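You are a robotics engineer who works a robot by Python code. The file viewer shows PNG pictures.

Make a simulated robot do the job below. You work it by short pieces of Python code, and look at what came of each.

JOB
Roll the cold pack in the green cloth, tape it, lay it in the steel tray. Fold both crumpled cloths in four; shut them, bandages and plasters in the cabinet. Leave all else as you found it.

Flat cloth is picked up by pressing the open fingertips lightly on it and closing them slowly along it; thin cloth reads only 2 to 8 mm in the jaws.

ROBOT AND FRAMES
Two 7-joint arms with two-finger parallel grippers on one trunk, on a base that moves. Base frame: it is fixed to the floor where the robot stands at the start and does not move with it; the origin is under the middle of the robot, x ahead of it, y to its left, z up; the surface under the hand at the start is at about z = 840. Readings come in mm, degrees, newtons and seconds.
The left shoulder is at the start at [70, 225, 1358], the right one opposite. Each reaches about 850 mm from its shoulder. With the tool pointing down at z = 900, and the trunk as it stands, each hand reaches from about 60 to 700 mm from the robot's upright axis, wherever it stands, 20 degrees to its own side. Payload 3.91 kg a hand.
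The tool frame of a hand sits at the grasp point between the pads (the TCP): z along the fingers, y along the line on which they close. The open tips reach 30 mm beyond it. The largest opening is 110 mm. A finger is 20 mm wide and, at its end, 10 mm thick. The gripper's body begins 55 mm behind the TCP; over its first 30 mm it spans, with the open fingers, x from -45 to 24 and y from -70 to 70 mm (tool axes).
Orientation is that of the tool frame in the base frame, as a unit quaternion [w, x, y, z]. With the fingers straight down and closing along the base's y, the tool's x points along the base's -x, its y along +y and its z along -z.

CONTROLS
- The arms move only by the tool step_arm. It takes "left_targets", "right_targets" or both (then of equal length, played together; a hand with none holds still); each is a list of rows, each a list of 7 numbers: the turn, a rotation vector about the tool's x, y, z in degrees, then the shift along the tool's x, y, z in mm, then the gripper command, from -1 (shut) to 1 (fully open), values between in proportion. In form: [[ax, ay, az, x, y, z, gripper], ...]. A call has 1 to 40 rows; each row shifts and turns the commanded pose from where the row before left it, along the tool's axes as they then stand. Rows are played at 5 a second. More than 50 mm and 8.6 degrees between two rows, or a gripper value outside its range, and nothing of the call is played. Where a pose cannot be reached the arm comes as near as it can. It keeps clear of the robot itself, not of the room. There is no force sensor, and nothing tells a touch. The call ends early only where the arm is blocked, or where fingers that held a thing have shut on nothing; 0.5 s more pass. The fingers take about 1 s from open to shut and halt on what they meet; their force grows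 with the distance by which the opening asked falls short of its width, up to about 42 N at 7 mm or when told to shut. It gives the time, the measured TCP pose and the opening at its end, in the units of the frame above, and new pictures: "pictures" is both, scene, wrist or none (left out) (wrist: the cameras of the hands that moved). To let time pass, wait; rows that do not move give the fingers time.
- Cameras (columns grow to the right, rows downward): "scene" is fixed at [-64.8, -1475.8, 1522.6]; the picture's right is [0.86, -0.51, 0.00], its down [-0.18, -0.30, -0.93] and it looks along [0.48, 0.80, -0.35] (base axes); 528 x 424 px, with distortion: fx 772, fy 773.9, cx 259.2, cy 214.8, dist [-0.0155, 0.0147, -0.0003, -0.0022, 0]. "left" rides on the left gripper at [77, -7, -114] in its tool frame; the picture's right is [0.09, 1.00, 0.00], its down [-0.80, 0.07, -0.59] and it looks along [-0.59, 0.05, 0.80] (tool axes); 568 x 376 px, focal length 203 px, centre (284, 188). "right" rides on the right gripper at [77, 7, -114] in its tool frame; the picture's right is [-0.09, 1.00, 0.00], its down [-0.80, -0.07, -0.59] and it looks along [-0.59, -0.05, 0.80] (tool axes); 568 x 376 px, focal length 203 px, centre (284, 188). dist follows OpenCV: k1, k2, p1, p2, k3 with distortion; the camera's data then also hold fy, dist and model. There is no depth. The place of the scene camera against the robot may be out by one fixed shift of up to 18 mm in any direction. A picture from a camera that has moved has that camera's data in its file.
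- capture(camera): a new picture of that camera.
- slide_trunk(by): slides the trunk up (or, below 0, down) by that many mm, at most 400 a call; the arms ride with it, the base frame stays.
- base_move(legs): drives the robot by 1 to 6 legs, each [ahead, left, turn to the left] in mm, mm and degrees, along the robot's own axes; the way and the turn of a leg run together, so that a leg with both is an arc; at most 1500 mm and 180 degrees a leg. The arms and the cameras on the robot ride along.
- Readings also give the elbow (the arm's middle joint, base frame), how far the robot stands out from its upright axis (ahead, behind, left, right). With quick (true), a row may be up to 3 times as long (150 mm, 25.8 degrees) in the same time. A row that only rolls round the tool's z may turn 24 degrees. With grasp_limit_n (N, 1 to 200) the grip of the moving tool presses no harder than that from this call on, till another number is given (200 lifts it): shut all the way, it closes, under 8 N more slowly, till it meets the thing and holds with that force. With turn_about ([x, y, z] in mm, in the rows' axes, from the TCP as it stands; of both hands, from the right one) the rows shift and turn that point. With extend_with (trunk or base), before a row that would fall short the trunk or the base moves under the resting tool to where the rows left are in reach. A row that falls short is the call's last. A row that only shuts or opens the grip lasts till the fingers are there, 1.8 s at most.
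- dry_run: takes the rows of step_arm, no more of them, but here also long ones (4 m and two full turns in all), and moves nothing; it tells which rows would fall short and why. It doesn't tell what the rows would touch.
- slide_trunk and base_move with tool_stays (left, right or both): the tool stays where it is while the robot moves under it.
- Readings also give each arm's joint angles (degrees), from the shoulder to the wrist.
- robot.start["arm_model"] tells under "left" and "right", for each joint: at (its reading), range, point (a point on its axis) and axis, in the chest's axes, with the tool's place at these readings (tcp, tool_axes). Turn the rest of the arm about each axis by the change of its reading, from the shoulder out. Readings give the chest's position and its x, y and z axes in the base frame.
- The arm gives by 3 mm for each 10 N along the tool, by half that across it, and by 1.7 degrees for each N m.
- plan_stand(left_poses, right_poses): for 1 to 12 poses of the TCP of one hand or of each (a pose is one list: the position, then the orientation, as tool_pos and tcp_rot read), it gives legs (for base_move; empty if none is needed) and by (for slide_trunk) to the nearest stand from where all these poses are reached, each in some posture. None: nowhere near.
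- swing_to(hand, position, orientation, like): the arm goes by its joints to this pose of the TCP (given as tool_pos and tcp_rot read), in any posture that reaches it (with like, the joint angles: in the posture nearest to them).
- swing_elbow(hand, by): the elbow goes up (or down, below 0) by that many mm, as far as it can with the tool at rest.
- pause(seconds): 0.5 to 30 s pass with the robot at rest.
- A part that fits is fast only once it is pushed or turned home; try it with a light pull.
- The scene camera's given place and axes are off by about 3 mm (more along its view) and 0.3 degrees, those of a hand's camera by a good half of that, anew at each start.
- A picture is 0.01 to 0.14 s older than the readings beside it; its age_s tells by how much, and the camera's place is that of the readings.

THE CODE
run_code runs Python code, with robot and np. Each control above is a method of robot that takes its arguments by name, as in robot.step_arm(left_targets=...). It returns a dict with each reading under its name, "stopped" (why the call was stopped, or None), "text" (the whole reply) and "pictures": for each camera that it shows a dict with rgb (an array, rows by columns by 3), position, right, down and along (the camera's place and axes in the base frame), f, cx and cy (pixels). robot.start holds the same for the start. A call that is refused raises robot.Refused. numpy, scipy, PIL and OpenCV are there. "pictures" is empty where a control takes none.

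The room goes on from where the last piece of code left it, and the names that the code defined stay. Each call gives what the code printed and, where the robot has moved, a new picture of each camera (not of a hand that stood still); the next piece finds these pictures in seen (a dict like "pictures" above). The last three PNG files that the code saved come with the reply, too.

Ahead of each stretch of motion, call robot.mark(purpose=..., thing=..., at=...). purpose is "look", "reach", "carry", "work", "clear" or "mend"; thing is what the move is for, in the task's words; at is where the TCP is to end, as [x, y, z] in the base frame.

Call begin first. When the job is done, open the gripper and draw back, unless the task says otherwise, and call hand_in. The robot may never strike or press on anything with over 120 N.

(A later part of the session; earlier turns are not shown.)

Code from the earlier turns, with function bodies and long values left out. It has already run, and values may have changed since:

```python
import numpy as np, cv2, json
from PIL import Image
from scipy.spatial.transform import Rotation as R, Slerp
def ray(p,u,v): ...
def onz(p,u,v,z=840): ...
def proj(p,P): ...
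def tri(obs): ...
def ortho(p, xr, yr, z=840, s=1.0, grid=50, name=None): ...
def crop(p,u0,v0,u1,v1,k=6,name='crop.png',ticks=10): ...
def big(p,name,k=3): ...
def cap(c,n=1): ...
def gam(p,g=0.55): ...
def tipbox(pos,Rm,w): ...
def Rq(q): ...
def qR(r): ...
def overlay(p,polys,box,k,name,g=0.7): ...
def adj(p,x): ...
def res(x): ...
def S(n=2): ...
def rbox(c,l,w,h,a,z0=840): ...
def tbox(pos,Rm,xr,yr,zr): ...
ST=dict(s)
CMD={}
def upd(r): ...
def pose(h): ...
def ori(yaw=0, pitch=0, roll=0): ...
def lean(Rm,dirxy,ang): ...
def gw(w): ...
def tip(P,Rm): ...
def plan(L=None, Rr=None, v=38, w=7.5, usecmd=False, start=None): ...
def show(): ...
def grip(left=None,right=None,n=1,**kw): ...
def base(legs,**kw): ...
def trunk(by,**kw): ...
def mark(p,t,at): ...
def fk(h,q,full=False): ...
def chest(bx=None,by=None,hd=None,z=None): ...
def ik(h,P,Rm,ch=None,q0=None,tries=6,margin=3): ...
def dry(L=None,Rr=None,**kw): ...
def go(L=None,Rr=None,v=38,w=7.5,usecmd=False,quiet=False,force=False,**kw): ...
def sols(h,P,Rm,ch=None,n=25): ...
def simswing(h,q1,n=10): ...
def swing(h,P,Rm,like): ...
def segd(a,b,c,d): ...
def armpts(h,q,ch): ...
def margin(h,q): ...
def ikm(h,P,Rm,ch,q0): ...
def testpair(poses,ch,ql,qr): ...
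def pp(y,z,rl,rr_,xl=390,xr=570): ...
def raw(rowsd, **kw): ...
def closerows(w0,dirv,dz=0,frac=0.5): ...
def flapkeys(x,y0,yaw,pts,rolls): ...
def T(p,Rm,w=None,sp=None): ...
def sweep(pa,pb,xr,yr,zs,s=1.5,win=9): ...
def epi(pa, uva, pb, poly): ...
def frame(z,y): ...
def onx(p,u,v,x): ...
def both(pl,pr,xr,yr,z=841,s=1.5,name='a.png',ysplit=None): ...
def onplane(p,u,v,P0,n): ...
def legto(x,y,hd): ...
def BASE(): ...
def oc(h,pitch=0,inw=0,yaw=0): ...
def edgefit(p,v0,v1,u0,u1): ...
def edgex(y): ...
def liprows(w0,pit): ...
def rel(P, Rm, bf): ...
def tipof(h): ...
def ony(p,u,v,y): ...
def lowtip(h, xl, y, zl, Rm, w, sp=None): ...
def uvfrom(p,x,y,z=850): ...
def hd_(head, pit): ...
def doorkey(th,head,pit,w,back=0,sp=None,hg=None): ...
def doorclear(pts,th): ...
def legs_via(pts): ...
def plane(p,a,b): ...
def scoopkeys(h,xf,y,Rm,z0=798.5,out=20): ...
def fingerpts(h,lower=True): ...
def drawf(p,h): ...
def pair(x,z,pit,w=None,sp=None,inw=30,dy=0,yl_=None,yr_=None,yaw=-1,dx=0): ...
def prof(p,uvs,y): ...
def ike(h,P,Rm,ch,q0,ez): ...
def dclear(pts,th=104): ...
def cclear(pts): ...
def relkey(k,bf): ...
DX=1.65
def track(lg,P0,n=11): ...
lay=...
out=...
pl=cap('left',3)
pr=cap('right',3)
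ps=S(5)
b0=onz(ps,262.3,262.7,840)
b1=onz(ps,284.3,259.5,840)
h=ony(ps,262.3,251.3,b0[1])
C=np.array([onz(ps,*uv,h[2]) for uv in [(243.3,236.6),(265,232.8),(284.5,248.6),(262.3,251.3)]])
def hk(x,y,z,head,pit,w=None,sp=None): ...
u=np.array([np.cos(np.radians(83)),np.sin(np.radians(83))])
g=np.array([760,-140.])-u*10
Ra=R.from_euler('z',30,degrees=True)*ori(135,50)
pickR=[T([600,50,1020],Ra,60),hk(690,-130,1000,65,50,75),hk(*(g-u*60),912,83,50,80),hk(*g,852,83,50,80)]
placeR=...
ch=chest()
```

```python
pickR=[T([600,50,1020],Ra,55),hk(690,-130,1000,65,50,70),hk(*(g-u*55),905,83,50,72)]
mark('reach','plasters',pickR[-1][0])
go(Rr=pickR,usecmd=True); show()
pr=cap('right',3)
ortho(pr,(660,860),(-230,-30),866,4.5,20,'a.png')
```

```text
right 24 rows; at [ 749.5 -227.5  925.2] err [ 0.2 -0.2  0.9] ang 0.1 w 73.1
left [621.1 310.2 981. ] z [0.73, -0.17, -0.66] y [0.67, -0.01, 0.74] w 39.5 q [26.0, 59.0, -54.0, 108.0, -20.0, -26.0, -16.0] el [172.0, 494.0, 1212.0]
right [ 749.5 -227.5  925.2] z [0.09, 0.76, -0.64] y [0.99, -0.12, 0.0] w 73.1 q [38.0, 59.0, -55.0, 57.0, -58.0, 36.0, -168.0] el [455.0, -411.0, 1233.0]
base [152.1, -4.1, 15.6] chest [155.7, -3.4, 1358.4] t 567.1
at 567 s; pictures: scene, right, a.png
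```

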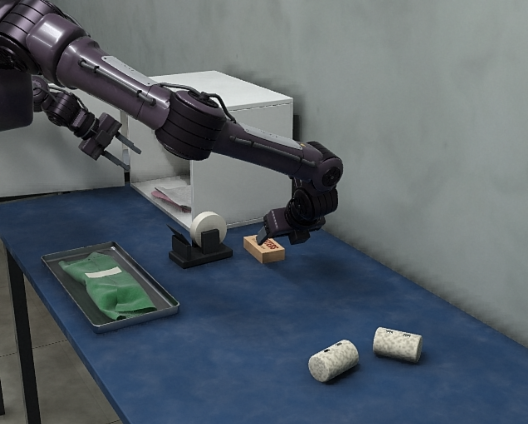

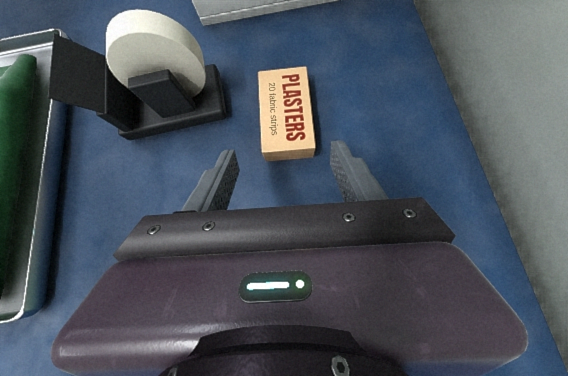

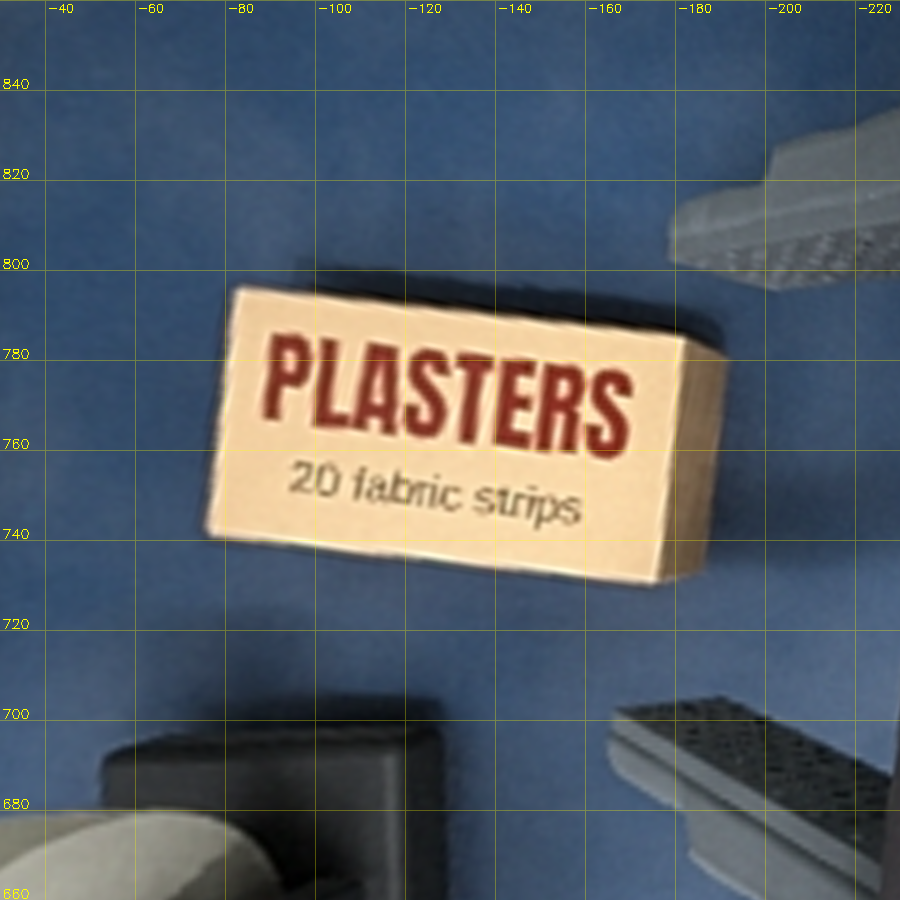

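```python
p,q=pose('right')
for uv in [(114,255),(455,236),(144,216),(423,198),(51,353),(527,336)]:
    o,d=ray(pr,*uv); o=q.inv().apply(o-p); d=q.inv().apply(d); print(uv,(o+d*(24-o[0])/d[0]).round(1),(o+d*(30-o[0])/d[0]).round(1))
u=np.array([np.cos(np.radians(83.7)),np.sin(np.radians(83.7))]); g=np.array([763,-129.5])-u*13
k=[hk(*(g-u*14),868,83.7,50,72,20),hk(*g,852,83.7,50,72,14)]
mark('reach','plasters',k[-1][0])
go(Rr=k,usecmd=True)
grip(right=0,grasp_limit_n=7)
pr=cap('right',2); print(tipof('right'))
```

```text
(114, 255) [ 24.  -56.9 -72.9] [ 30.  -49.9 -77.6]
(455, 236) [ 24.   55.4 -73. ] [ 30.   50.  -77.7]
(144, 216) [ 24.  -57.1 -53.9] [ 30.  -50.1 -60.6]
(423, 198) [ 24.   55.7 -54.2] [ 30.   50.3 -61. ]
(51, 353) [ 24.  -53.3 -99.9] [  30.   -46.7 -101.6]
(527, 336) [ 24.   52.7 -99.5] [  30.    47.6 -101.2]
right 6 rows; at [ 758.9 -165.   871.9] err [-0.2  0.3  0.6] ang 0.2 w 73.1
grip 39.5 54.2 None
[ 762.  -142.5  852.2]
at 571 s; pictures: scene, right
```

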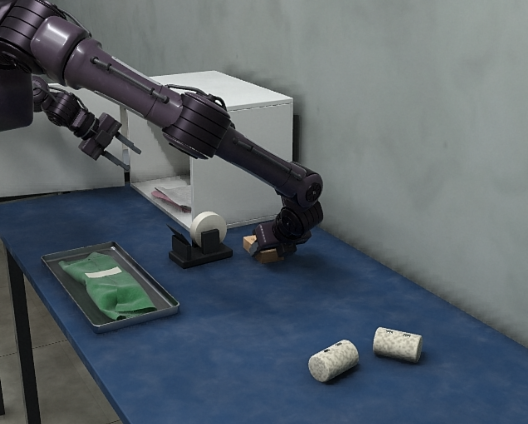

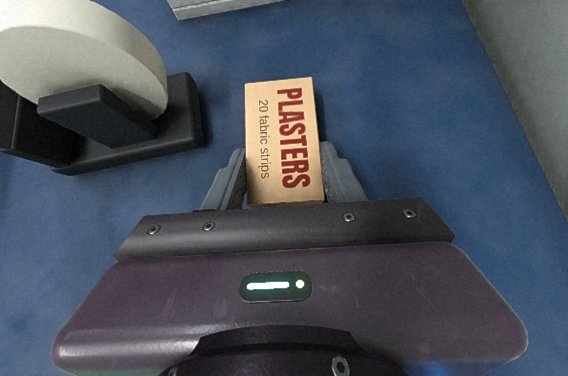

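```python
k=[hk(*(g-u*8),905,83.7,50,0,25),hk(680,-135,1000,62,50),hk(575,30,1000,20,50),hk(600,118,925,-8,50)]
k2=[hk(720,110,880,-10,50,None,25),hk(812,106,869,-10,50,None,22),hk(820,105,860.5,-10,50,None,8)]
if dry(Rr=k+k2,usecmd=True):
    mark('carry','plasters',k2[-1][0])
    go(Rr=k,usecmd=True); show()
    ch=chest(); q0=np.array(ST['right_joint angles'])
    for ez in (q0[2],-60,-80,-100):
        e,q=ike('right',k2[-1][0],k2[-1][1],ch,q0,ez); b=armpts('right',q,ch); print(ez,round(e,1),q.round(),b[1].round(),b[2].round(),cclear(b))
    pr=cap('right',3); Image.fromarray(cv2.resize(pr['rgb'],None,fx=2.2,fy=2.2,interpolation=cv2.INTER_CUBIC)).save('b.png')
    ortho(pr,(640,960),(0,300),849,3,25,'a.png')
```

```text
28 rows: every row is in reach
right 17 rows; at [576.3 122.  944.8] err [-0.9  0.8  0.5] ang 0.2 w 53.9
left [620.8 311.4 980.7] z [0.73, -0.17, -0.66] y [0.67, -0.01, 0.74] w 39.5 q [26.0, 59.0, -54.0, 108.0, -20.0, -26.0, -16.0] el [173.0, 494.0, 1211.0]
right [576.3 122.  944.8] z [0.76, -0.1, -0.64] y [-0.14, -0.99, -0.0] w 53.9 q [55.0, 7.0, -118.0, 90.0, 61.0, -102.0, -109.0] el [515.0, -158.0, 1177.0]
base [152.1, -4.1, 15.6] chest [155.0, -1.0, 1357.6] t 575.5
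-117.7 0.0 [  66.   -3. -114.   42.  -40.  -48.  -22.] [ 529.  -95. 1229.] [ 646.  115. 1074.] 58
-60 0.0 [  36.   -2.  -61.   44.   35.  -54. -127.] [ 446. -120. 1121.] [ 589.   97. 1003.] 91
-80 0.0 [ 46.   6. -80.  50.   7. -63. -89.] [ 491. -150. 1152.] [ 618.   73. 1025.] 64
-100 0.0 [  60.    3. -100.   47.  -28.  -58.  -43.] [ 526. -126. 1204.] [ 646.   92. 1063.] 49
at 575 s; pictures: scene, right, b.png, a.png
```

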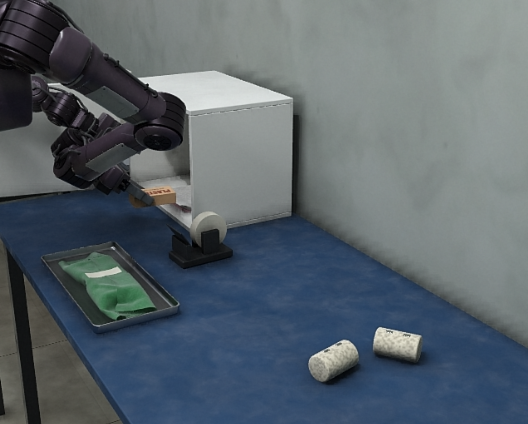

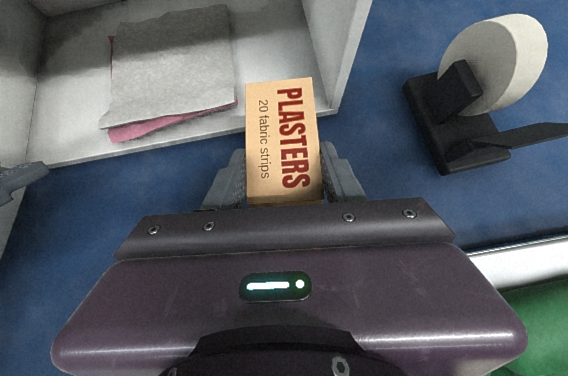

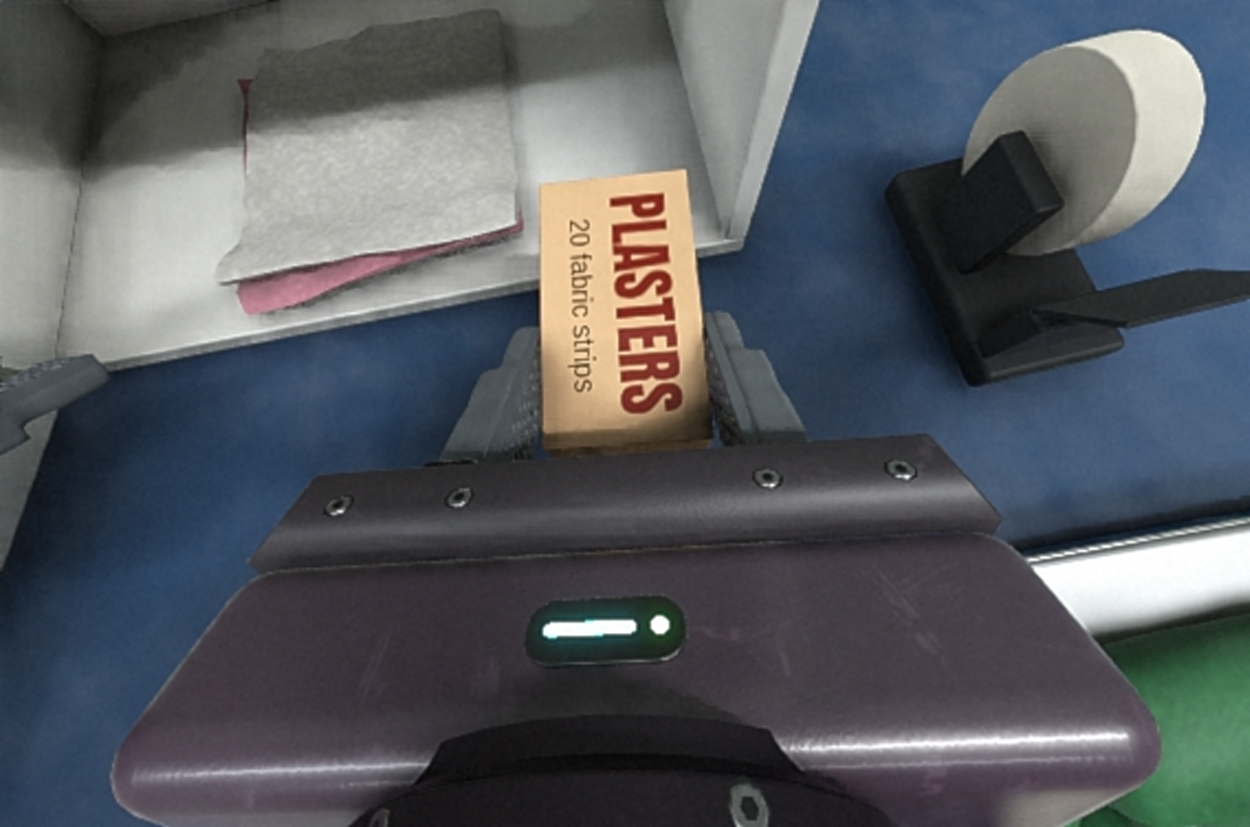

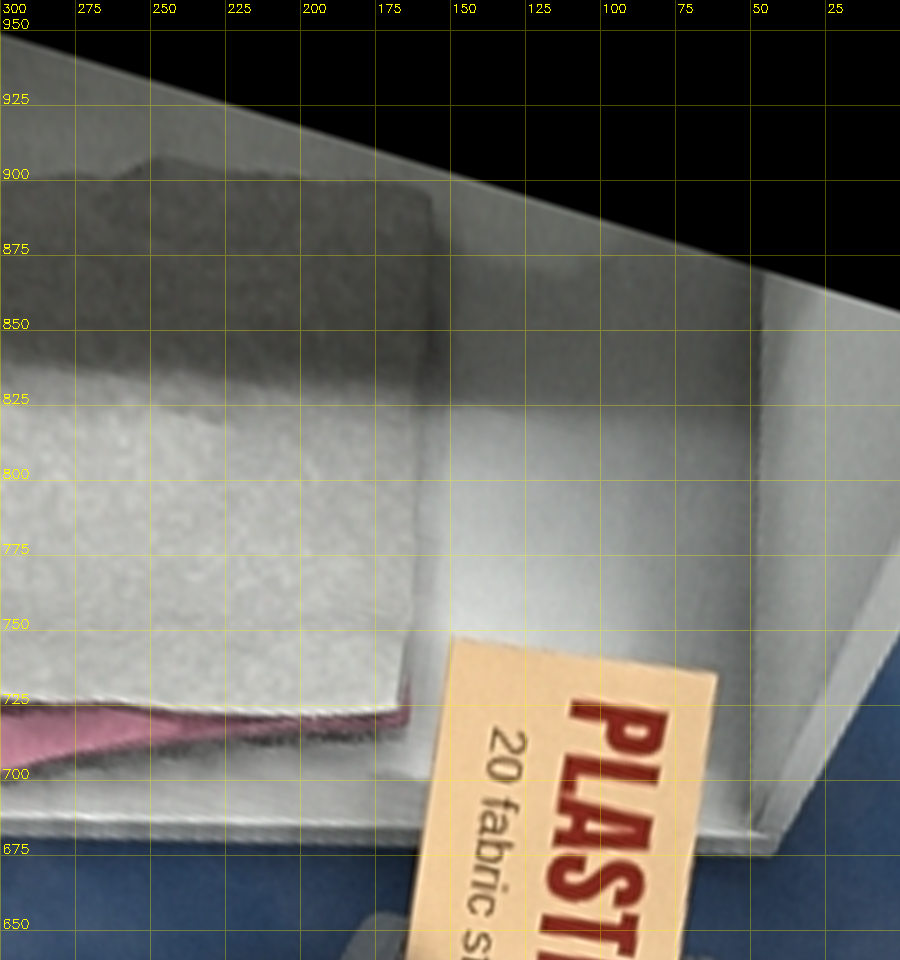

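```python
k2=[hk(680,113,890,-7,50,None,25),hk(745,110,870,-7,50,None,20)]
go(Rr=k2,usecmd=True); show()
ch=chest(); q0=np.array(ST['right_joint angles']); print(cclear(armpts('right',q0,ch)),armpts('right',q0,ch).round())
kk=hk(820,107,860.5,-7,50)
for ez in (q0[2],-60,-80,-100):
    e,q=ike('right',kk[0],kk[1],ch,q0,ez); b=armpts('right',q,ch); print(ez,round(e,1),q.round(),b[1].round(),b[2].round(),cclear(b))
ps=S(3); crop(ps,60,60,260,260,5,'a.png')
```

```text
right 9 rows; at [722.  112.7 889.8] err [-0.2 -0.1  0.5] ang 0.3 w 53.9
left [620.7 312.  980.5] z [0.73, -0.17, -0.66] y [0.67, -0.01, 0.74] w 39.5 q [26.0, 59.0, -54.0, 108.0, -20.0, -26.0, -16.0] el [172.0, 494.0, 1211.0]
right [722.  112.7 889.8] z [0.76, -0.09, -0.64] y [-0.12, -0.99, -0.0] w 53.9 q [36.0, 10.0, -80.0, 67.0, 37.0, -69.0, -117.0] el [458.0, -184.0, 1118.0]
base [152.1, -4.1, 15.6] chest [155.3, -0.7, 1357.6] t 578.3
134 [[ 278. -197. 1358.]
 [ 458. -180. 1118.]
 [ 526.   74. 1006.]
 [ 574.  131. 1013.]
 [ 719.  114.  892.]]
-80.4 0.0 [ 46.   7. -80.  52.   7. -61. -90.] [ 493. -158. 1151.] [ 617.   66. 1025.] 61
-60 0.0 [  35.   -1.  -60.   47.   34.  -52. -129.] [ 444. -130. 1117.] [ 588.   89. 1003.] 85
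-80 0.0 [ 45.   7. -80.  52.   8. -61. -91.] [ 492. -158. 1150.] [ 616.   66. 1024.] 62
-100 0.0 [  59.    5. -100.   50.  -24.  -57.  -48.] [ 528. -138. 1203.] [ 643.   82. 1061.] 45
at 578 s; pictures: scene, right, a.png
```

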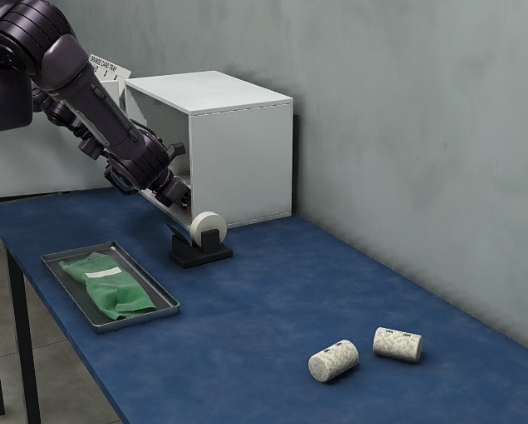

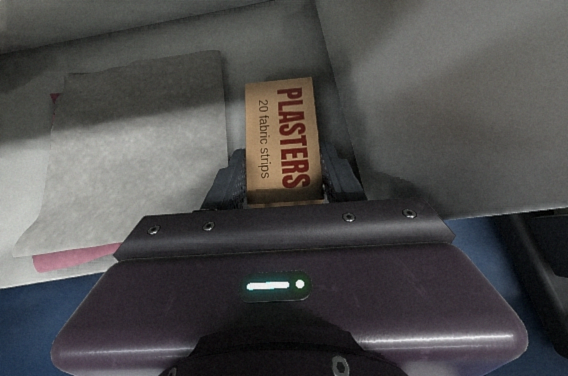

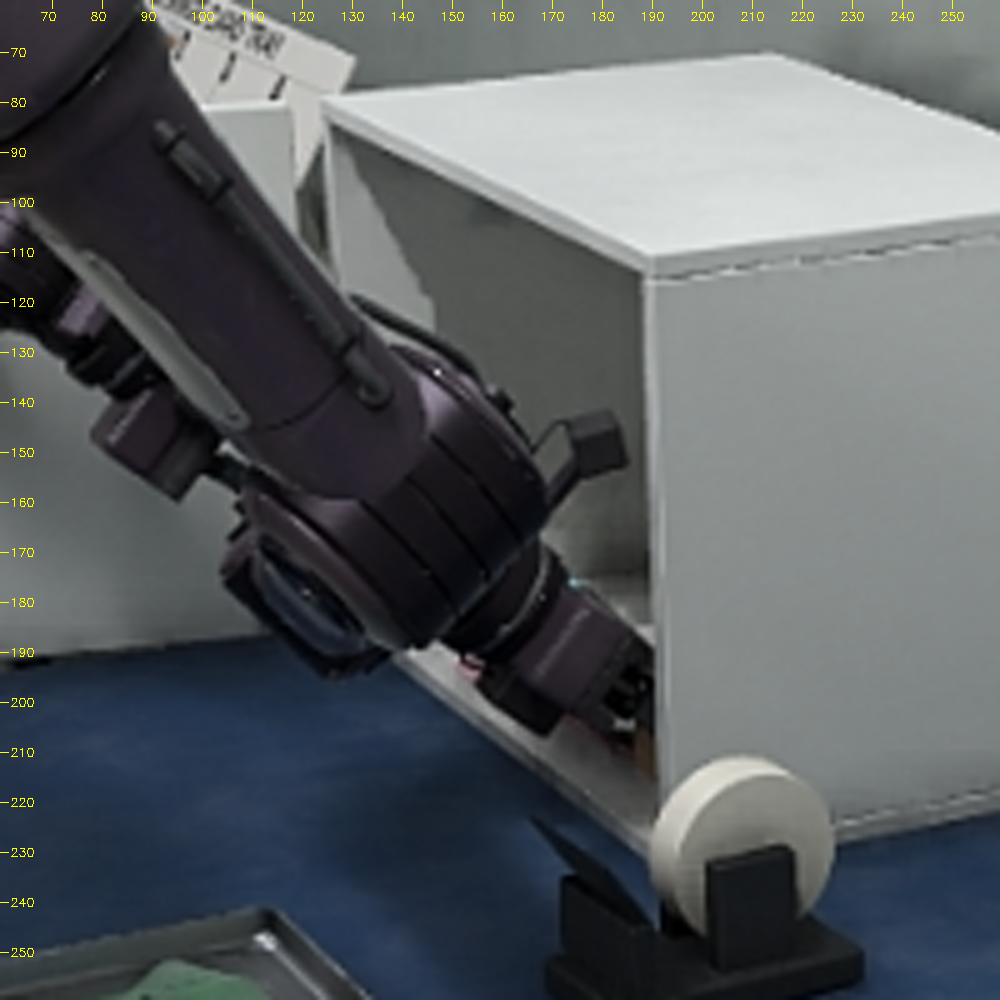

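```python
k2=[hk(806,107.5,867,-9,50,None,18),hk(818,106,860.5,-9,50,None,8)]
go(Rr=k2,usecmd=True); show()
print(cclear(armpts('right',ST['right_joint angles'],chest())))
grip(right=64,grasp_limit_n=14)
k3=[hk(790,111,884,-9,50,64,16),hk(700,124,925,-7,50,64,30),hk(600,125,975,0,50,70)]
mark('clear','plasters',k3[-1][0])
go(Rr=k3,usecmd=True); show()
pr=cap('right',3); Image.fromarray(cv2.resize(pr['rgb'],None,fx=2.2,fy=2.2,interpolation=cv2.INTER_CUBIC)).save('b.png')
```

```text
right 7 rows; at [794.  110.7 883.5] err [-1.3  1.1  3.7] ang 0.1 w 54.2
left [619.4 311.8 981.1] z [0.73, -0.17, -0.66] y [0.67, -0.01, 0.74] w 39.5 q [26.0, 59.0, -54.0, 108.0, -20.0, -26.0, -16.0] el [172.0, 494.0, 1211.0]
right [794.  110.7 883.5] z [0.76, -0.12, -0.64] y [-0.16, -0.99, -0.0] w 54.2 q [39.0, 2.0, -69.0, 50.0, 27.0, -59.0, -115.0] el [463.0, -145.0, 1128.0]
base [152.1, -4.1, 15.6] chest [153.4, -0.9, 1358.0] t 580.0
87
grip 39.5 64.0 None
right 10 rows; at [577.1 124.8 994.9] err [ 0.1 -0.2  0.6] ang 0.3 w 71.0
left [620.9 311.9 980.5] z [0.73, -0.17, -0.66] y [0.67, -0.01, 0.74] w 39.5 q [26.0, 59.0, -54.0, 108.0, -20.0, -26.0, -16.0] el [172.0, 494.0, 1211.0]
right [577.1 124.8 994.9] z [0.77, -0.0, -0.64] y [-0.0, -1.0, 0.0] w 71.0 q [60.0, 13.0, -116.0, 102.0, 55.0, -102.0, -111.0] el [535.0, -182.0, 1204.0]
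base [152.1, -4.1, 15.6] chest [155.1, -0.6, 1358.2] t 583.8
at 584 s; pictures: scene, right, b.png
```

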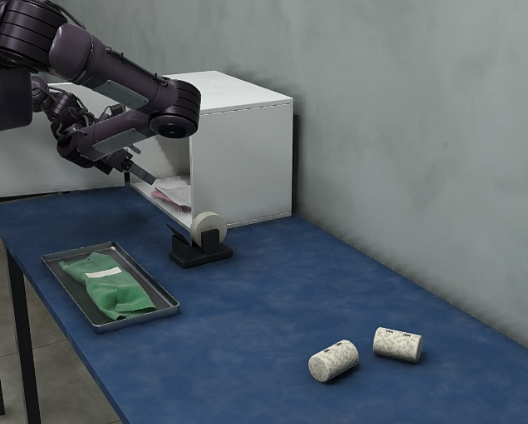

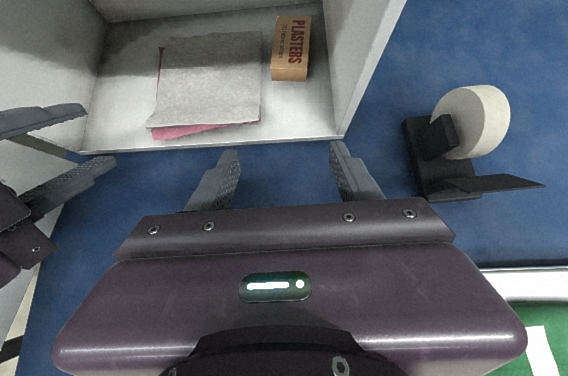

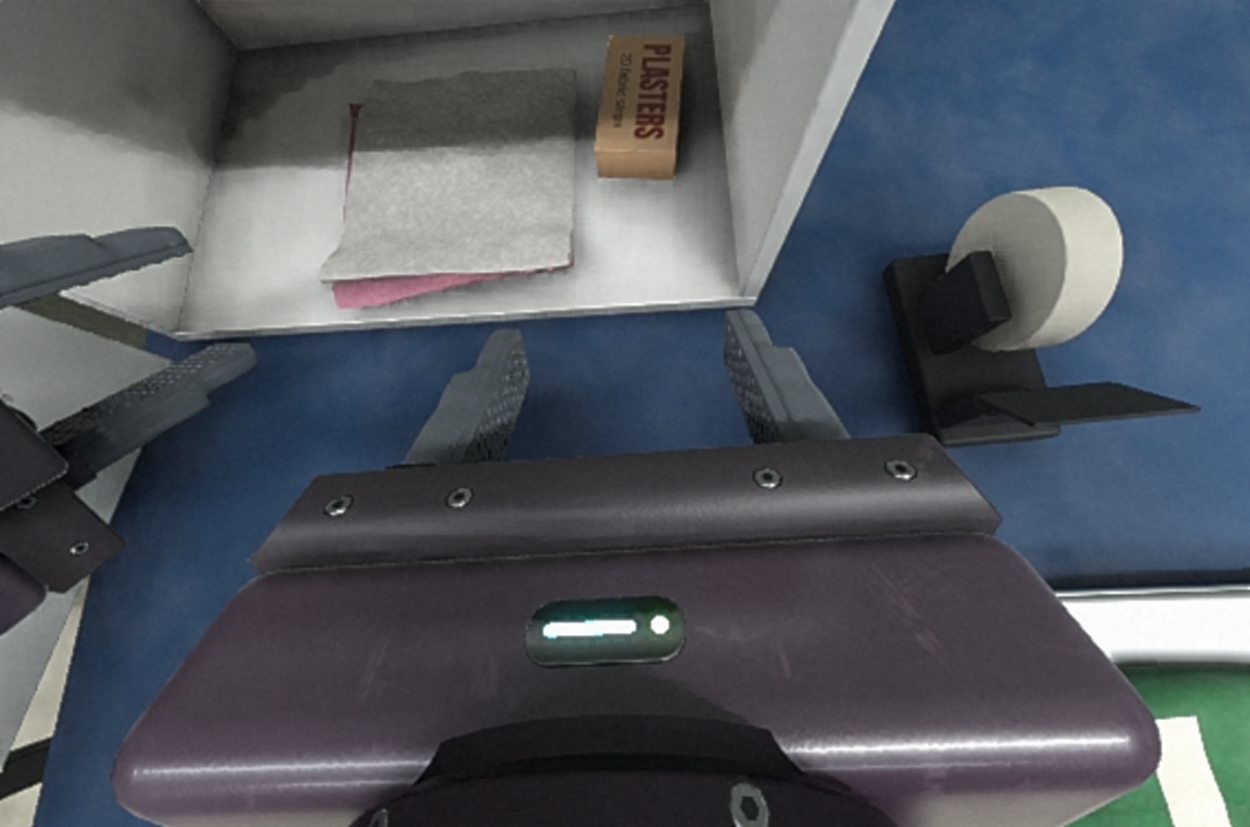

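```python
kL=[hk(560,275,1005,-15,50,70)]
BR=(130,-430,-15)
ps=S(4)
def rollfit(p,P0,hd0,pts):
    pass
R1=np.array([606,-608,864.]); H1=11.5; R2=np.array([733,-622,864.]); H2=-56.5
def rollkeys(c,hd):
    u=np.array([np.cos(np.radians(hd)),np.sin(np.radians(hd)),0]); g=c+u*6+[0,0,-5]
    return [hk(*(g-u*55+[0,0,60]),hd,50,72),hk(*g,hd,50,72)]
tL=[relkey(k,BR) for k in rollkeys(R2,H2)]; tR=[relkey(k,BR) for k in rollkeys(R1,H1)]
dry(L=kL+tL,usecmd=True); dry(Rr=tR,usecmd=True)
lg=legto(*BR); print(lg); track(lg,np.array([[560,275,0],[575,310,0],[600,160,0],[600,90,0],ST['right_elbow']]))
```

```text
24 rows: every row is in reach
10 rows: every row is in reach
[-24.62126765059699, -430.8810904746519, -30.6]
[[560.0, 275.0], [575.0, 310.0], [600.0, 160.0], [600.0, 90.0], [535.0, -182.0]]
[[582.0, 210.0], [599.0, 245.0], [616.0, 93.0], [612.0, 24.0], [533.0, -245.0]]
[[601.0, 145.0], [620.0, 178.0], [629.0, 26.0], [621.0, -43.0], [528.0, -307.0]]
[[617.0, 78.0], [637.0, 110.0], [638.0, -42.0], [627.0, -111.0], [519.0, -369.0]]
[[629.0, 11.0], [651.0, 42.0], [643.0, -110.0], [628.0, -178.0], [507.0, -430.0]]
[[637.0, -57.0], [660.0, -27.0], [645.0, -178.0], [627.0, -246.0], [492.0, -491.0]]
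[[641.0, -125.0], [667.0, -97.0], [643.0, -247.0], [621.0, -313.0], [474.0, -551.0]]
[[642.0, -193.0], [669.0, -166.0], [637.0, -315.0], [612.0, -380.0], [452.0, -610.0]]
[[640.0, -262.0], [668.0, -236.0], [628.0, -383.0], [599.0, -447.0], [427.0, -667.0]]
[[633.0, -330.0], [663.0, -306.0], [615.0, -450.0], [583.0, -512.0], [400.0, -723.0]]
[[623.0, -397.0], [654.0, -375.0], [599.0, -517.0], [563.0, -577.0], [369.0, -778.0]]
at 584 s; pictures: scene
```

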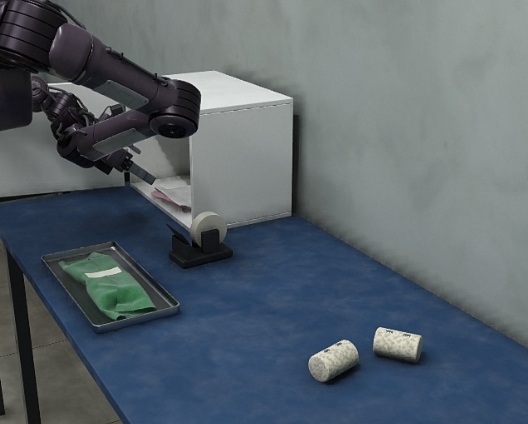

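```python
kL=[hk(535,275,1005,-15,50,70)]
mark('reach','bandages',[600,-400,1025])
go(L=kL,usecmd=True)
base([lg]); CMD['left']=pose('left'); CMD['right']=pose('right')
pr=cap('right',3); pl=cap('left',2)
ortho(pr,(540,800),(-720,-520),864,4,20,'a.png')
```

```text
left 17 rows; at [ 512.6  280.2 1025.1] err [-0.2 -0.7  0.8] ang 0.2 w 69.6
None
left [ 584.7 -350.2 1025.4] z [0.54, -0.54, -0.64] y [-0.71, -0.71, -0.0] w 69.6 q [25.0, 80.0, -67.0, 132.0, -4.0, -29.0, -112.0] el [364.0, 60.0, 1298.0]
right [ 562.8 -516.9  995. ] z [0.66, -0.39, -0.64] y [-0.5, -0.86, -0.0] w 71.0 q [60.0, 13.0, -115.0, 102.0, 55.0, -101.0, -111.0] el [373.0, -761.0, 1203.0]
base [129.7, -413.7, -14.6] chest [133.9, -413.7, 1358.2] t 590.9
at 591 s; pictures: scene, right, left, a.png
```

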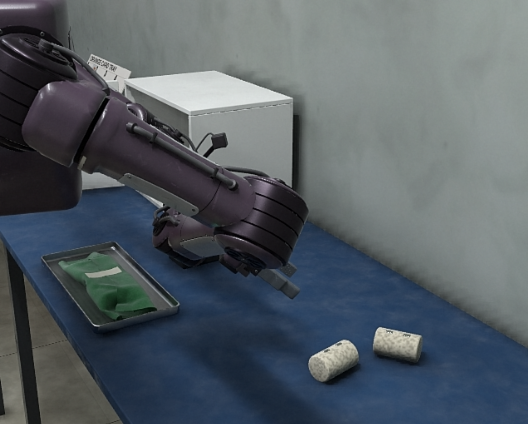

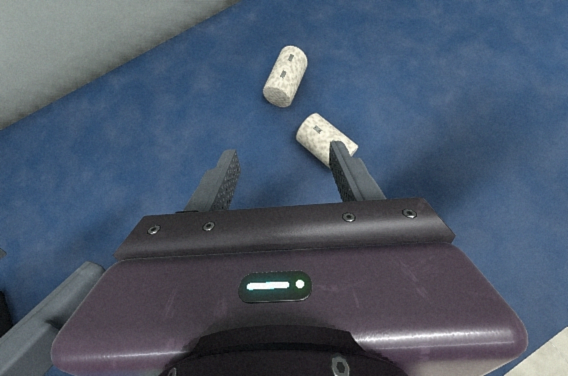

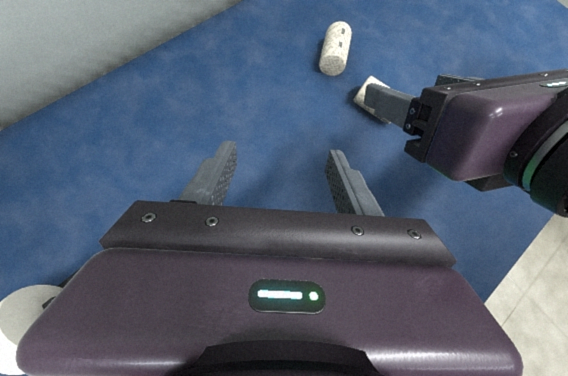

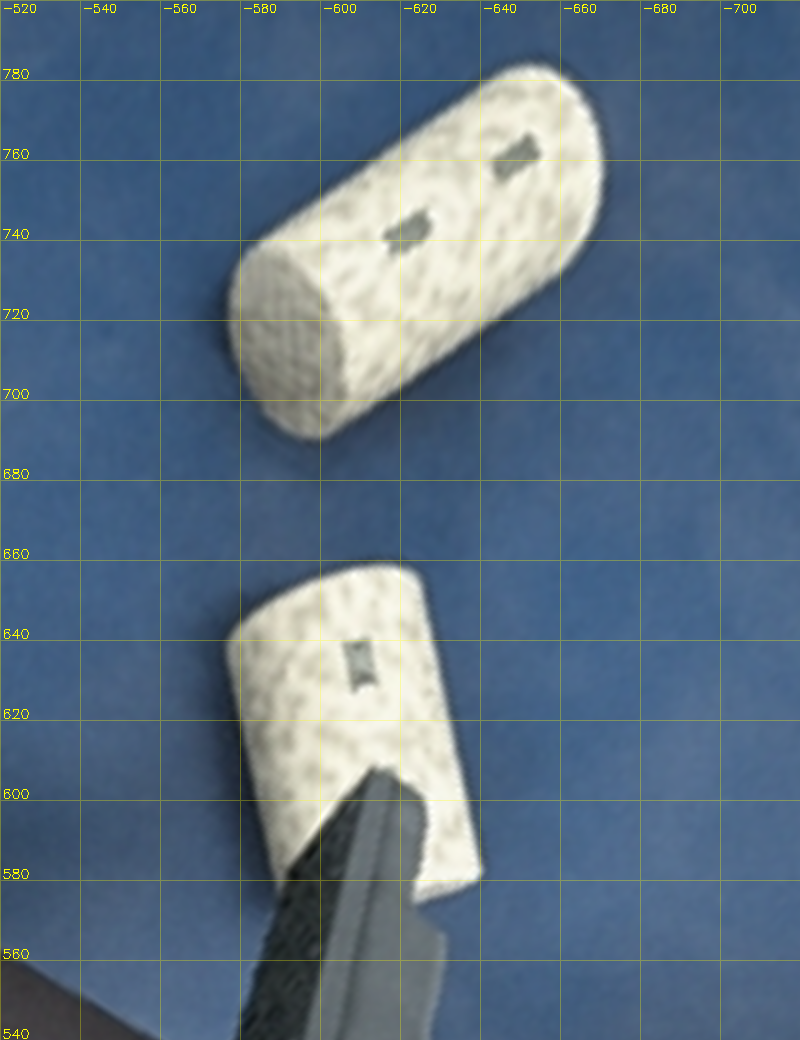

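```python
R1=np.array([611,-608,864.]); H1=12.2; R2=np.array([735,-623,864.]); H2=-55.5
def uvec(hd): return np.array([np.cos(np.radians(hd)),np.sin(np.radians(hd)),0])
g1=R1+uvec(H1)*12+[0,0,-10]; g2=R2+uvec(H2)*12+[0,0,-10]
kR=[hk(*(g1-uvec(H1)*45+[0,0,60]),H1,50,74),hk(*g1,H1,50,74,18)]
kL=[hk(650,-460,985,-50,50,72),hk(*(g2-uvec(H2)*95+[0,0,95]),H2,50,74)]
if dry(L=kL,Rr=kR,usecmd=True):
    mark('reach','bandages',kR[-1][0])
    go(L=kL,Rr=kR,usecmd=True)
    pr=cap('right',2); pl=cap('left',3)
    ortho(pl,(560,820),(-720,-520),864,4,20,'a.png')
```

```text
12 rows: every row is in reach
left 12 rows; at [ 676.1 -534.3  966.7] err [ 1.1  1.4 -1.6] ang 0.3 w 72.8
right 12 rows; at [ 600.  -610.3  873. ] err [-0.3  0.  -0.3] ang 0.5 w 74.2
at 594 s; pictures: scene, right, left, a.png
```

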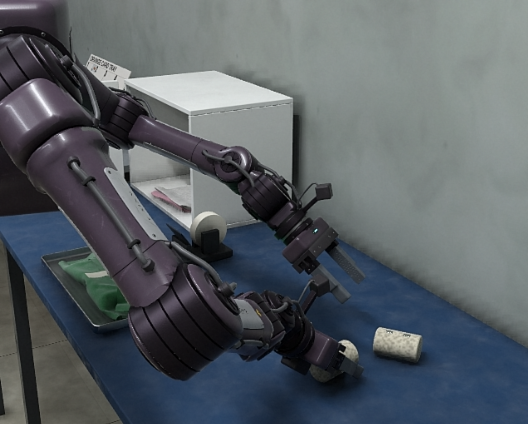

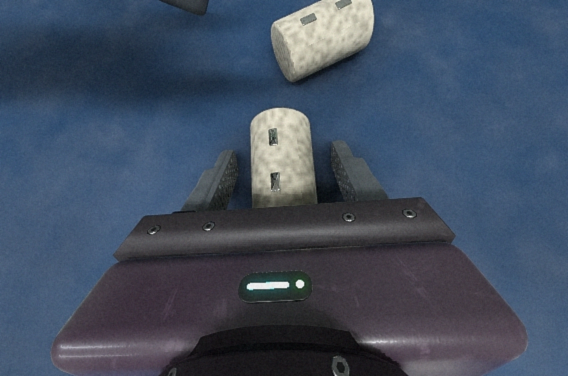

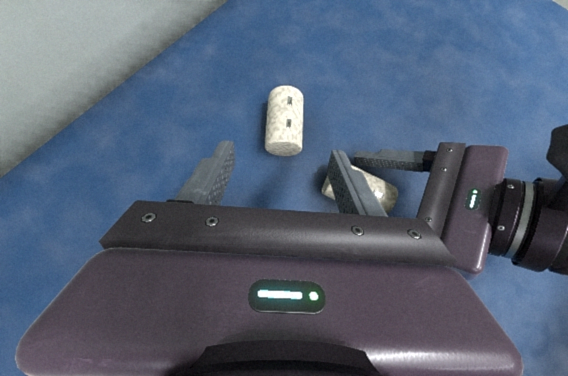

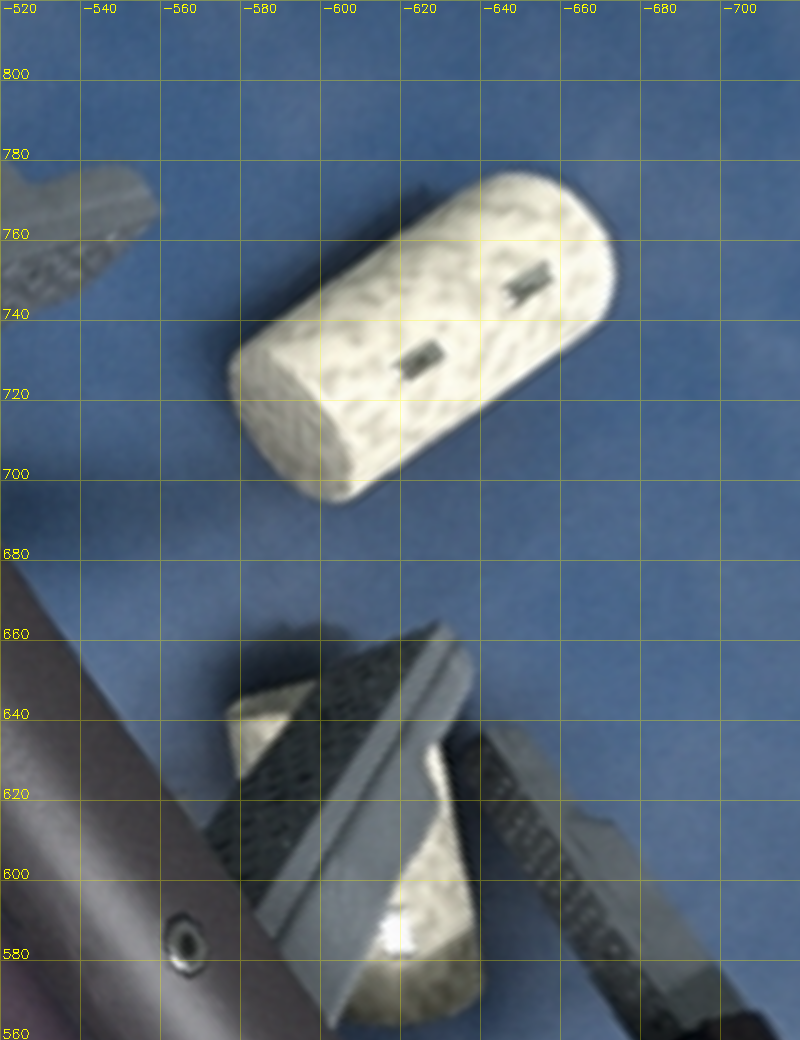

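```python
grip(right=0,grasp_limit_n=12)
R2=np.array([734,-623,864.]); g2=R2+uvec(H2)*12+[0,0,-10]
kR=[hk(580,-618,915,H1,50,0,25),hk(530,-610,985,0,50,0)]
kL=[hk(*(g2-uvec(H2)*55+[0,0,65]),H2,50,74),hk(*g2,H2,50,74,18)]
if 40<ST['right_grip_width']<52 and dry(L=kL,Rr=kR,usecmd=True):
    mark('reach','bandages',kL[-1][0])
    go(L=kL,Rr=kR,usecmd=True)
    grip(left=0,grasp_limit_n=12); show()
```

```text
grip 72.8 44.8 None
9 rows: every row is in reach
left 9 rows; at [ 728.4 -613.2  871.8] err [ 0.6  0.7 -1.5] ang 0.3 w 72.8
right 9 rows; at [ 507.  -608.9 1004.6] err [-0.   1.1  0.3] ang 0.1 w 44.8
grip 44.8 44.8 None
left [ 728.1 -613.7  871.9] z [0.43, -0.63, -0.64] y [-0.82, -0.57, -0.0] w 44.8 q [44.0, 13.0, -74.0, 56.0, -13.0, -14.0, -127.0] el [470.0, -217.0, 1149.0]
right [ 506.9 -609.  1004.5] z [0.77, 0.0, -0.64] y [0.0, -1.0, 0.0] w 44.8 q [32.0, 55.0, -88.0, 129.0, 31.0, -58.0, -131.0] el [177.0, -901.0, 1199.0]
base [129.7, -413.8, -14.6] chest [134.2, -415.9, 1358.2] t 602.4
at 602 s; pictures: scene, right, left
```

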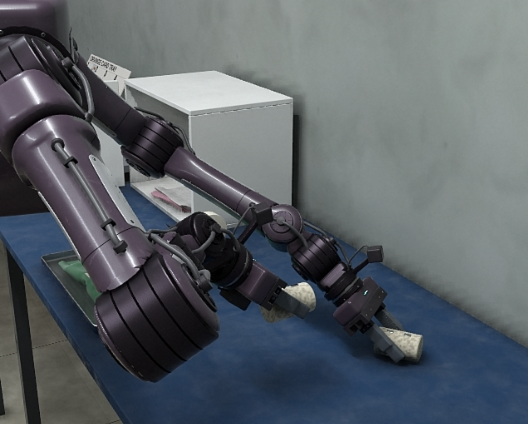

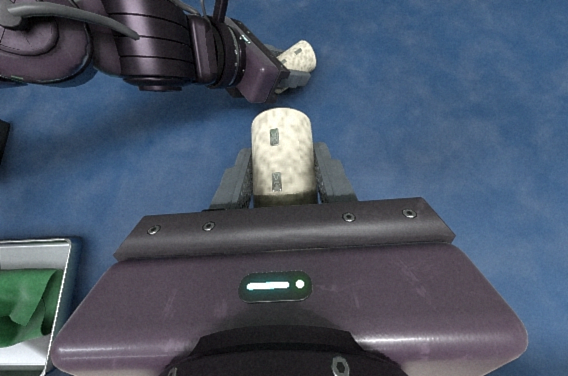

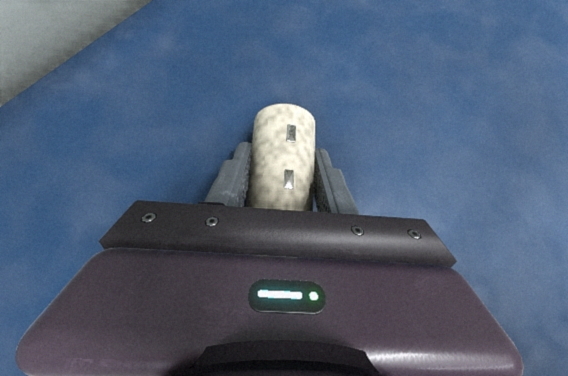

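```python
BC=(150,-12,15.6); ch=chest(*BC,1358)
for x,y,z,hd in [(530,330,1000,0),(660,368,900,8),(762,384,865,10)]:
    k=hk(x,y,z,hd,50); o=[]
    for ez in (-50,-70,-90):
        e,q=ike('left',k[0],k[1],ch,[30,40,ez,90,0,-20,-110],ez); a=armpts('left',q,ch); o.append((round(e),dclear(a),cclear(a),a[1].round().tolist()))
    print(x,o)
cL=relkey(hk(525,320,1000,0,50,0),BC); cR=relkey(hk(560,90,990,3,50,0),BC)
kL=[hk(*(g2-uvec(H2)*25+[0,0,70]),H2,50,0,25),cL]; kR=[hk(530,-600,988,-8,50,0),cR]
pL=[relkey(k,BC) for k in [hk(660,368,900,8,50),hk(762,384,865,10,50)]]; pR=[relkey(k,BC) for k in [hk(660,115,900,-6,50),hk(750,106,865,-7,50)]]
dry(L=kL+pL,Rr=kR+pR,usecmd=True)
lg=legto(*BC); track(lg,np.array([cL[0]+cL[1].apply([0,0,30])+[22,-10,0],cR[0]+cR[1].apply([0,0,30])+[22,-10,0]]))
```

```text
530 [(0, 159, 316, [97.0, 511.0, 1306.0]), (0, 159, 316, [105.0, 514.0, 1315.0]), (0, 159, 316, [112.0, 516.0, 1322.0])]
660 [(0, 91, 206, [172.0, 452.0, 1166.0]), (0, 91, 206, [198.0, 476.0, 1202.0]), (0, 91, 206, [225.0, 488.0, 1235.0])]
762 [(0, 81, 133, [263.0, 396.0, 1137.0]), (0, 81, 133, [283.0, 421.0, 1171.0]), (0, 81, 133, [307.0, 434.0, 1206.0])]
21 rows: every row is in reach
[[643.0, -325.0], [557.0, -542.0]]
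[[649.0, -260.0], [575.0, -480.0]]
[[652.0, -193.0], [589.0, -418.0]]
[[651.0, -127.0], [601.0, -354.0]]
[[647.0, -61.0], [608.0, -291.0]]
[[639.0, 5.0], [613.0, -226.0]]
[[628.0, 70.0], [614.0, -162.0]]
[[613.0, 135.0], [611.0, -98.0]]
[[595.0, 198.0], [606.0, -34.0]]
[[574.0, 261.0], [596.0, 29.0]]
[[549.0, 322.0], [584.0, 92.0]]
at 602 s; pictures: scene
```

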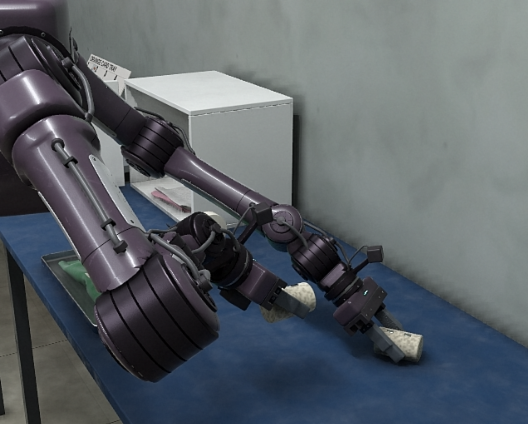

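```python
mark('carry','bandages',[502,320,1019])
go(L=kL,Rr=kR,usecmd=True)
base([lg]); CMD['left']=pose('left'); CMD['right']=pose('right')
pr=cap('right',3); pl=cap('left',3)
both(pl,pr,(640,920),(20,480),851,2.4,'a.png')
```

```text
left 13 rows; at [ 601.  -302.7 1018.3] err [ 0.1  1.2 -1. ] ang 0.2 w 44.8
right 13 rows; at [ 514.9 -520.4 1009.3] err [-0.  1.  0.] ang 0.1 w 44.8
None
left [ 495.3  318.1 1018. ] z [0.77, 0.01, -0.64] y [0.01, -1.0, 0.0] w 44.8 q [22.0, 83.0, -68.0, 132.0, 6.0, -36.0, -107.0] el [95.0, 507.0, 1311.0]
right [ 532.2   87.  1009.2] z [0.77, 0.05, -0.64] y [0.07, -1.0, 0.0] w 44.8 q [72.0, 10.0, -131.0, 112.0, 65.0, -108.0, -107.0] el [556.0, -173.0, 1252.0]
base [147.5, -19.0, 16.3] chest [150.5, -15.6, 1357.9] t 609.6
at 610 s; pictures: scene, right, left, a.png
```

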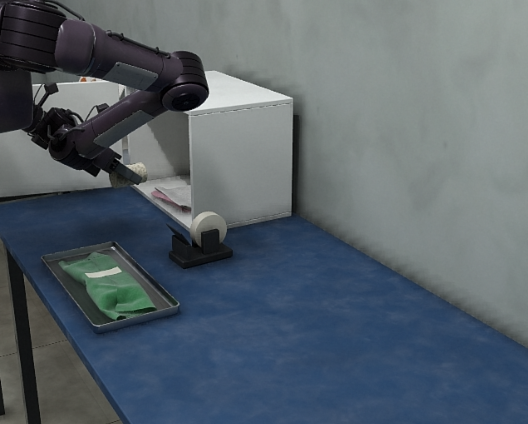

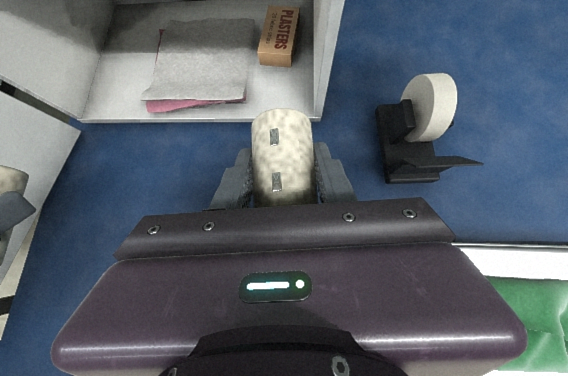

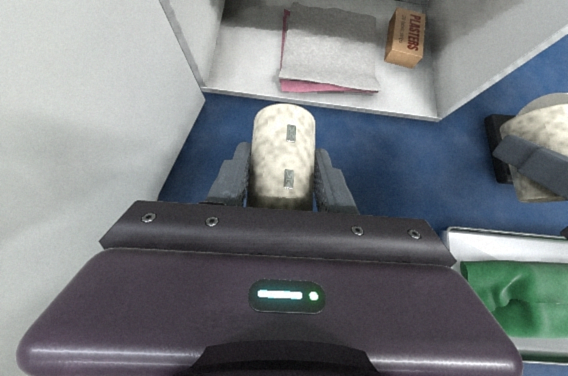

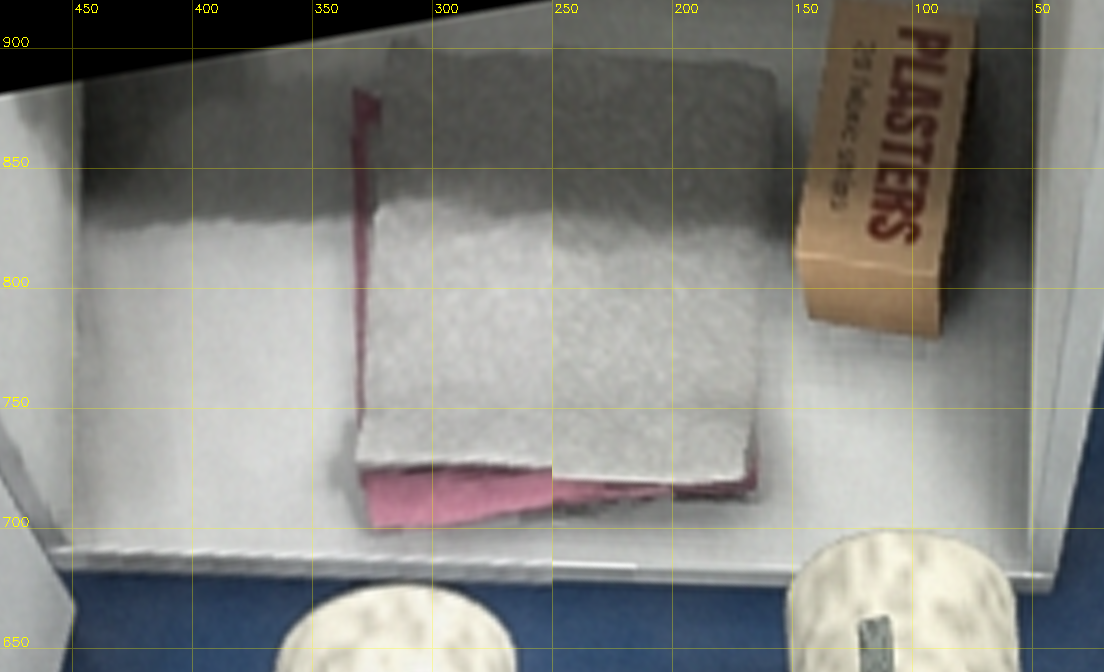

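```python
pL=[hk(655,364,905,8,50,0),hk(752,382,872,10,50,0,22),hk(760,384,863.5,10,50,0,8)]
pR=[hk(655,116,905,-6,50,0),hk(741,108.5,873,-7,50,0,22),hk(747,107.5,864.5,-7,50,0,8)]
if dry(L=pL,Rr=pR,usecmd=True):
    mark('carry','bandages',pL[-1][0])
    go(L=pL,Rr=pR,usecmd=True); show()
    print(tipof('left'),tipof('right'))
```

```text
12 rows: every row is in reach
left 12 rows; at [737.6 379.7 883.8] err [ 0.2 -0.3  1. ] ang 0.2 w 45.1
right 12 rows; at [723.9 109.9 885.2] err [-0.3 -0.4  1.4] ang 0.2 w 44.8
left [737.6 379.7 883.8] z [0.75, 0.13, -0.64] y [0.17, -0.99, 0.0] w 45.1 q [40.0, 34.0, -66.0, 65.0, -6.0, -25.0, -111.0] el [272.0, 412.0, 1165.0]
right [723.9 109.9 885.2] z [0.76, -0.09, -0.64] y [-0.12, -0.99, -0.0] w 44.8 q [36.0, 7.0, -79.0, 63.0, 37.0, -67.0, -117.0] el [454.0, -183.0, 1117.0]
base [147.5, -18.9, 16.3] chest [151.9, -16.7, 1358.2] t 612.2
[760.2 383.6 864.5] [746.8 107.1 866. ]
at 612 s; pictures: scene, right, left
```

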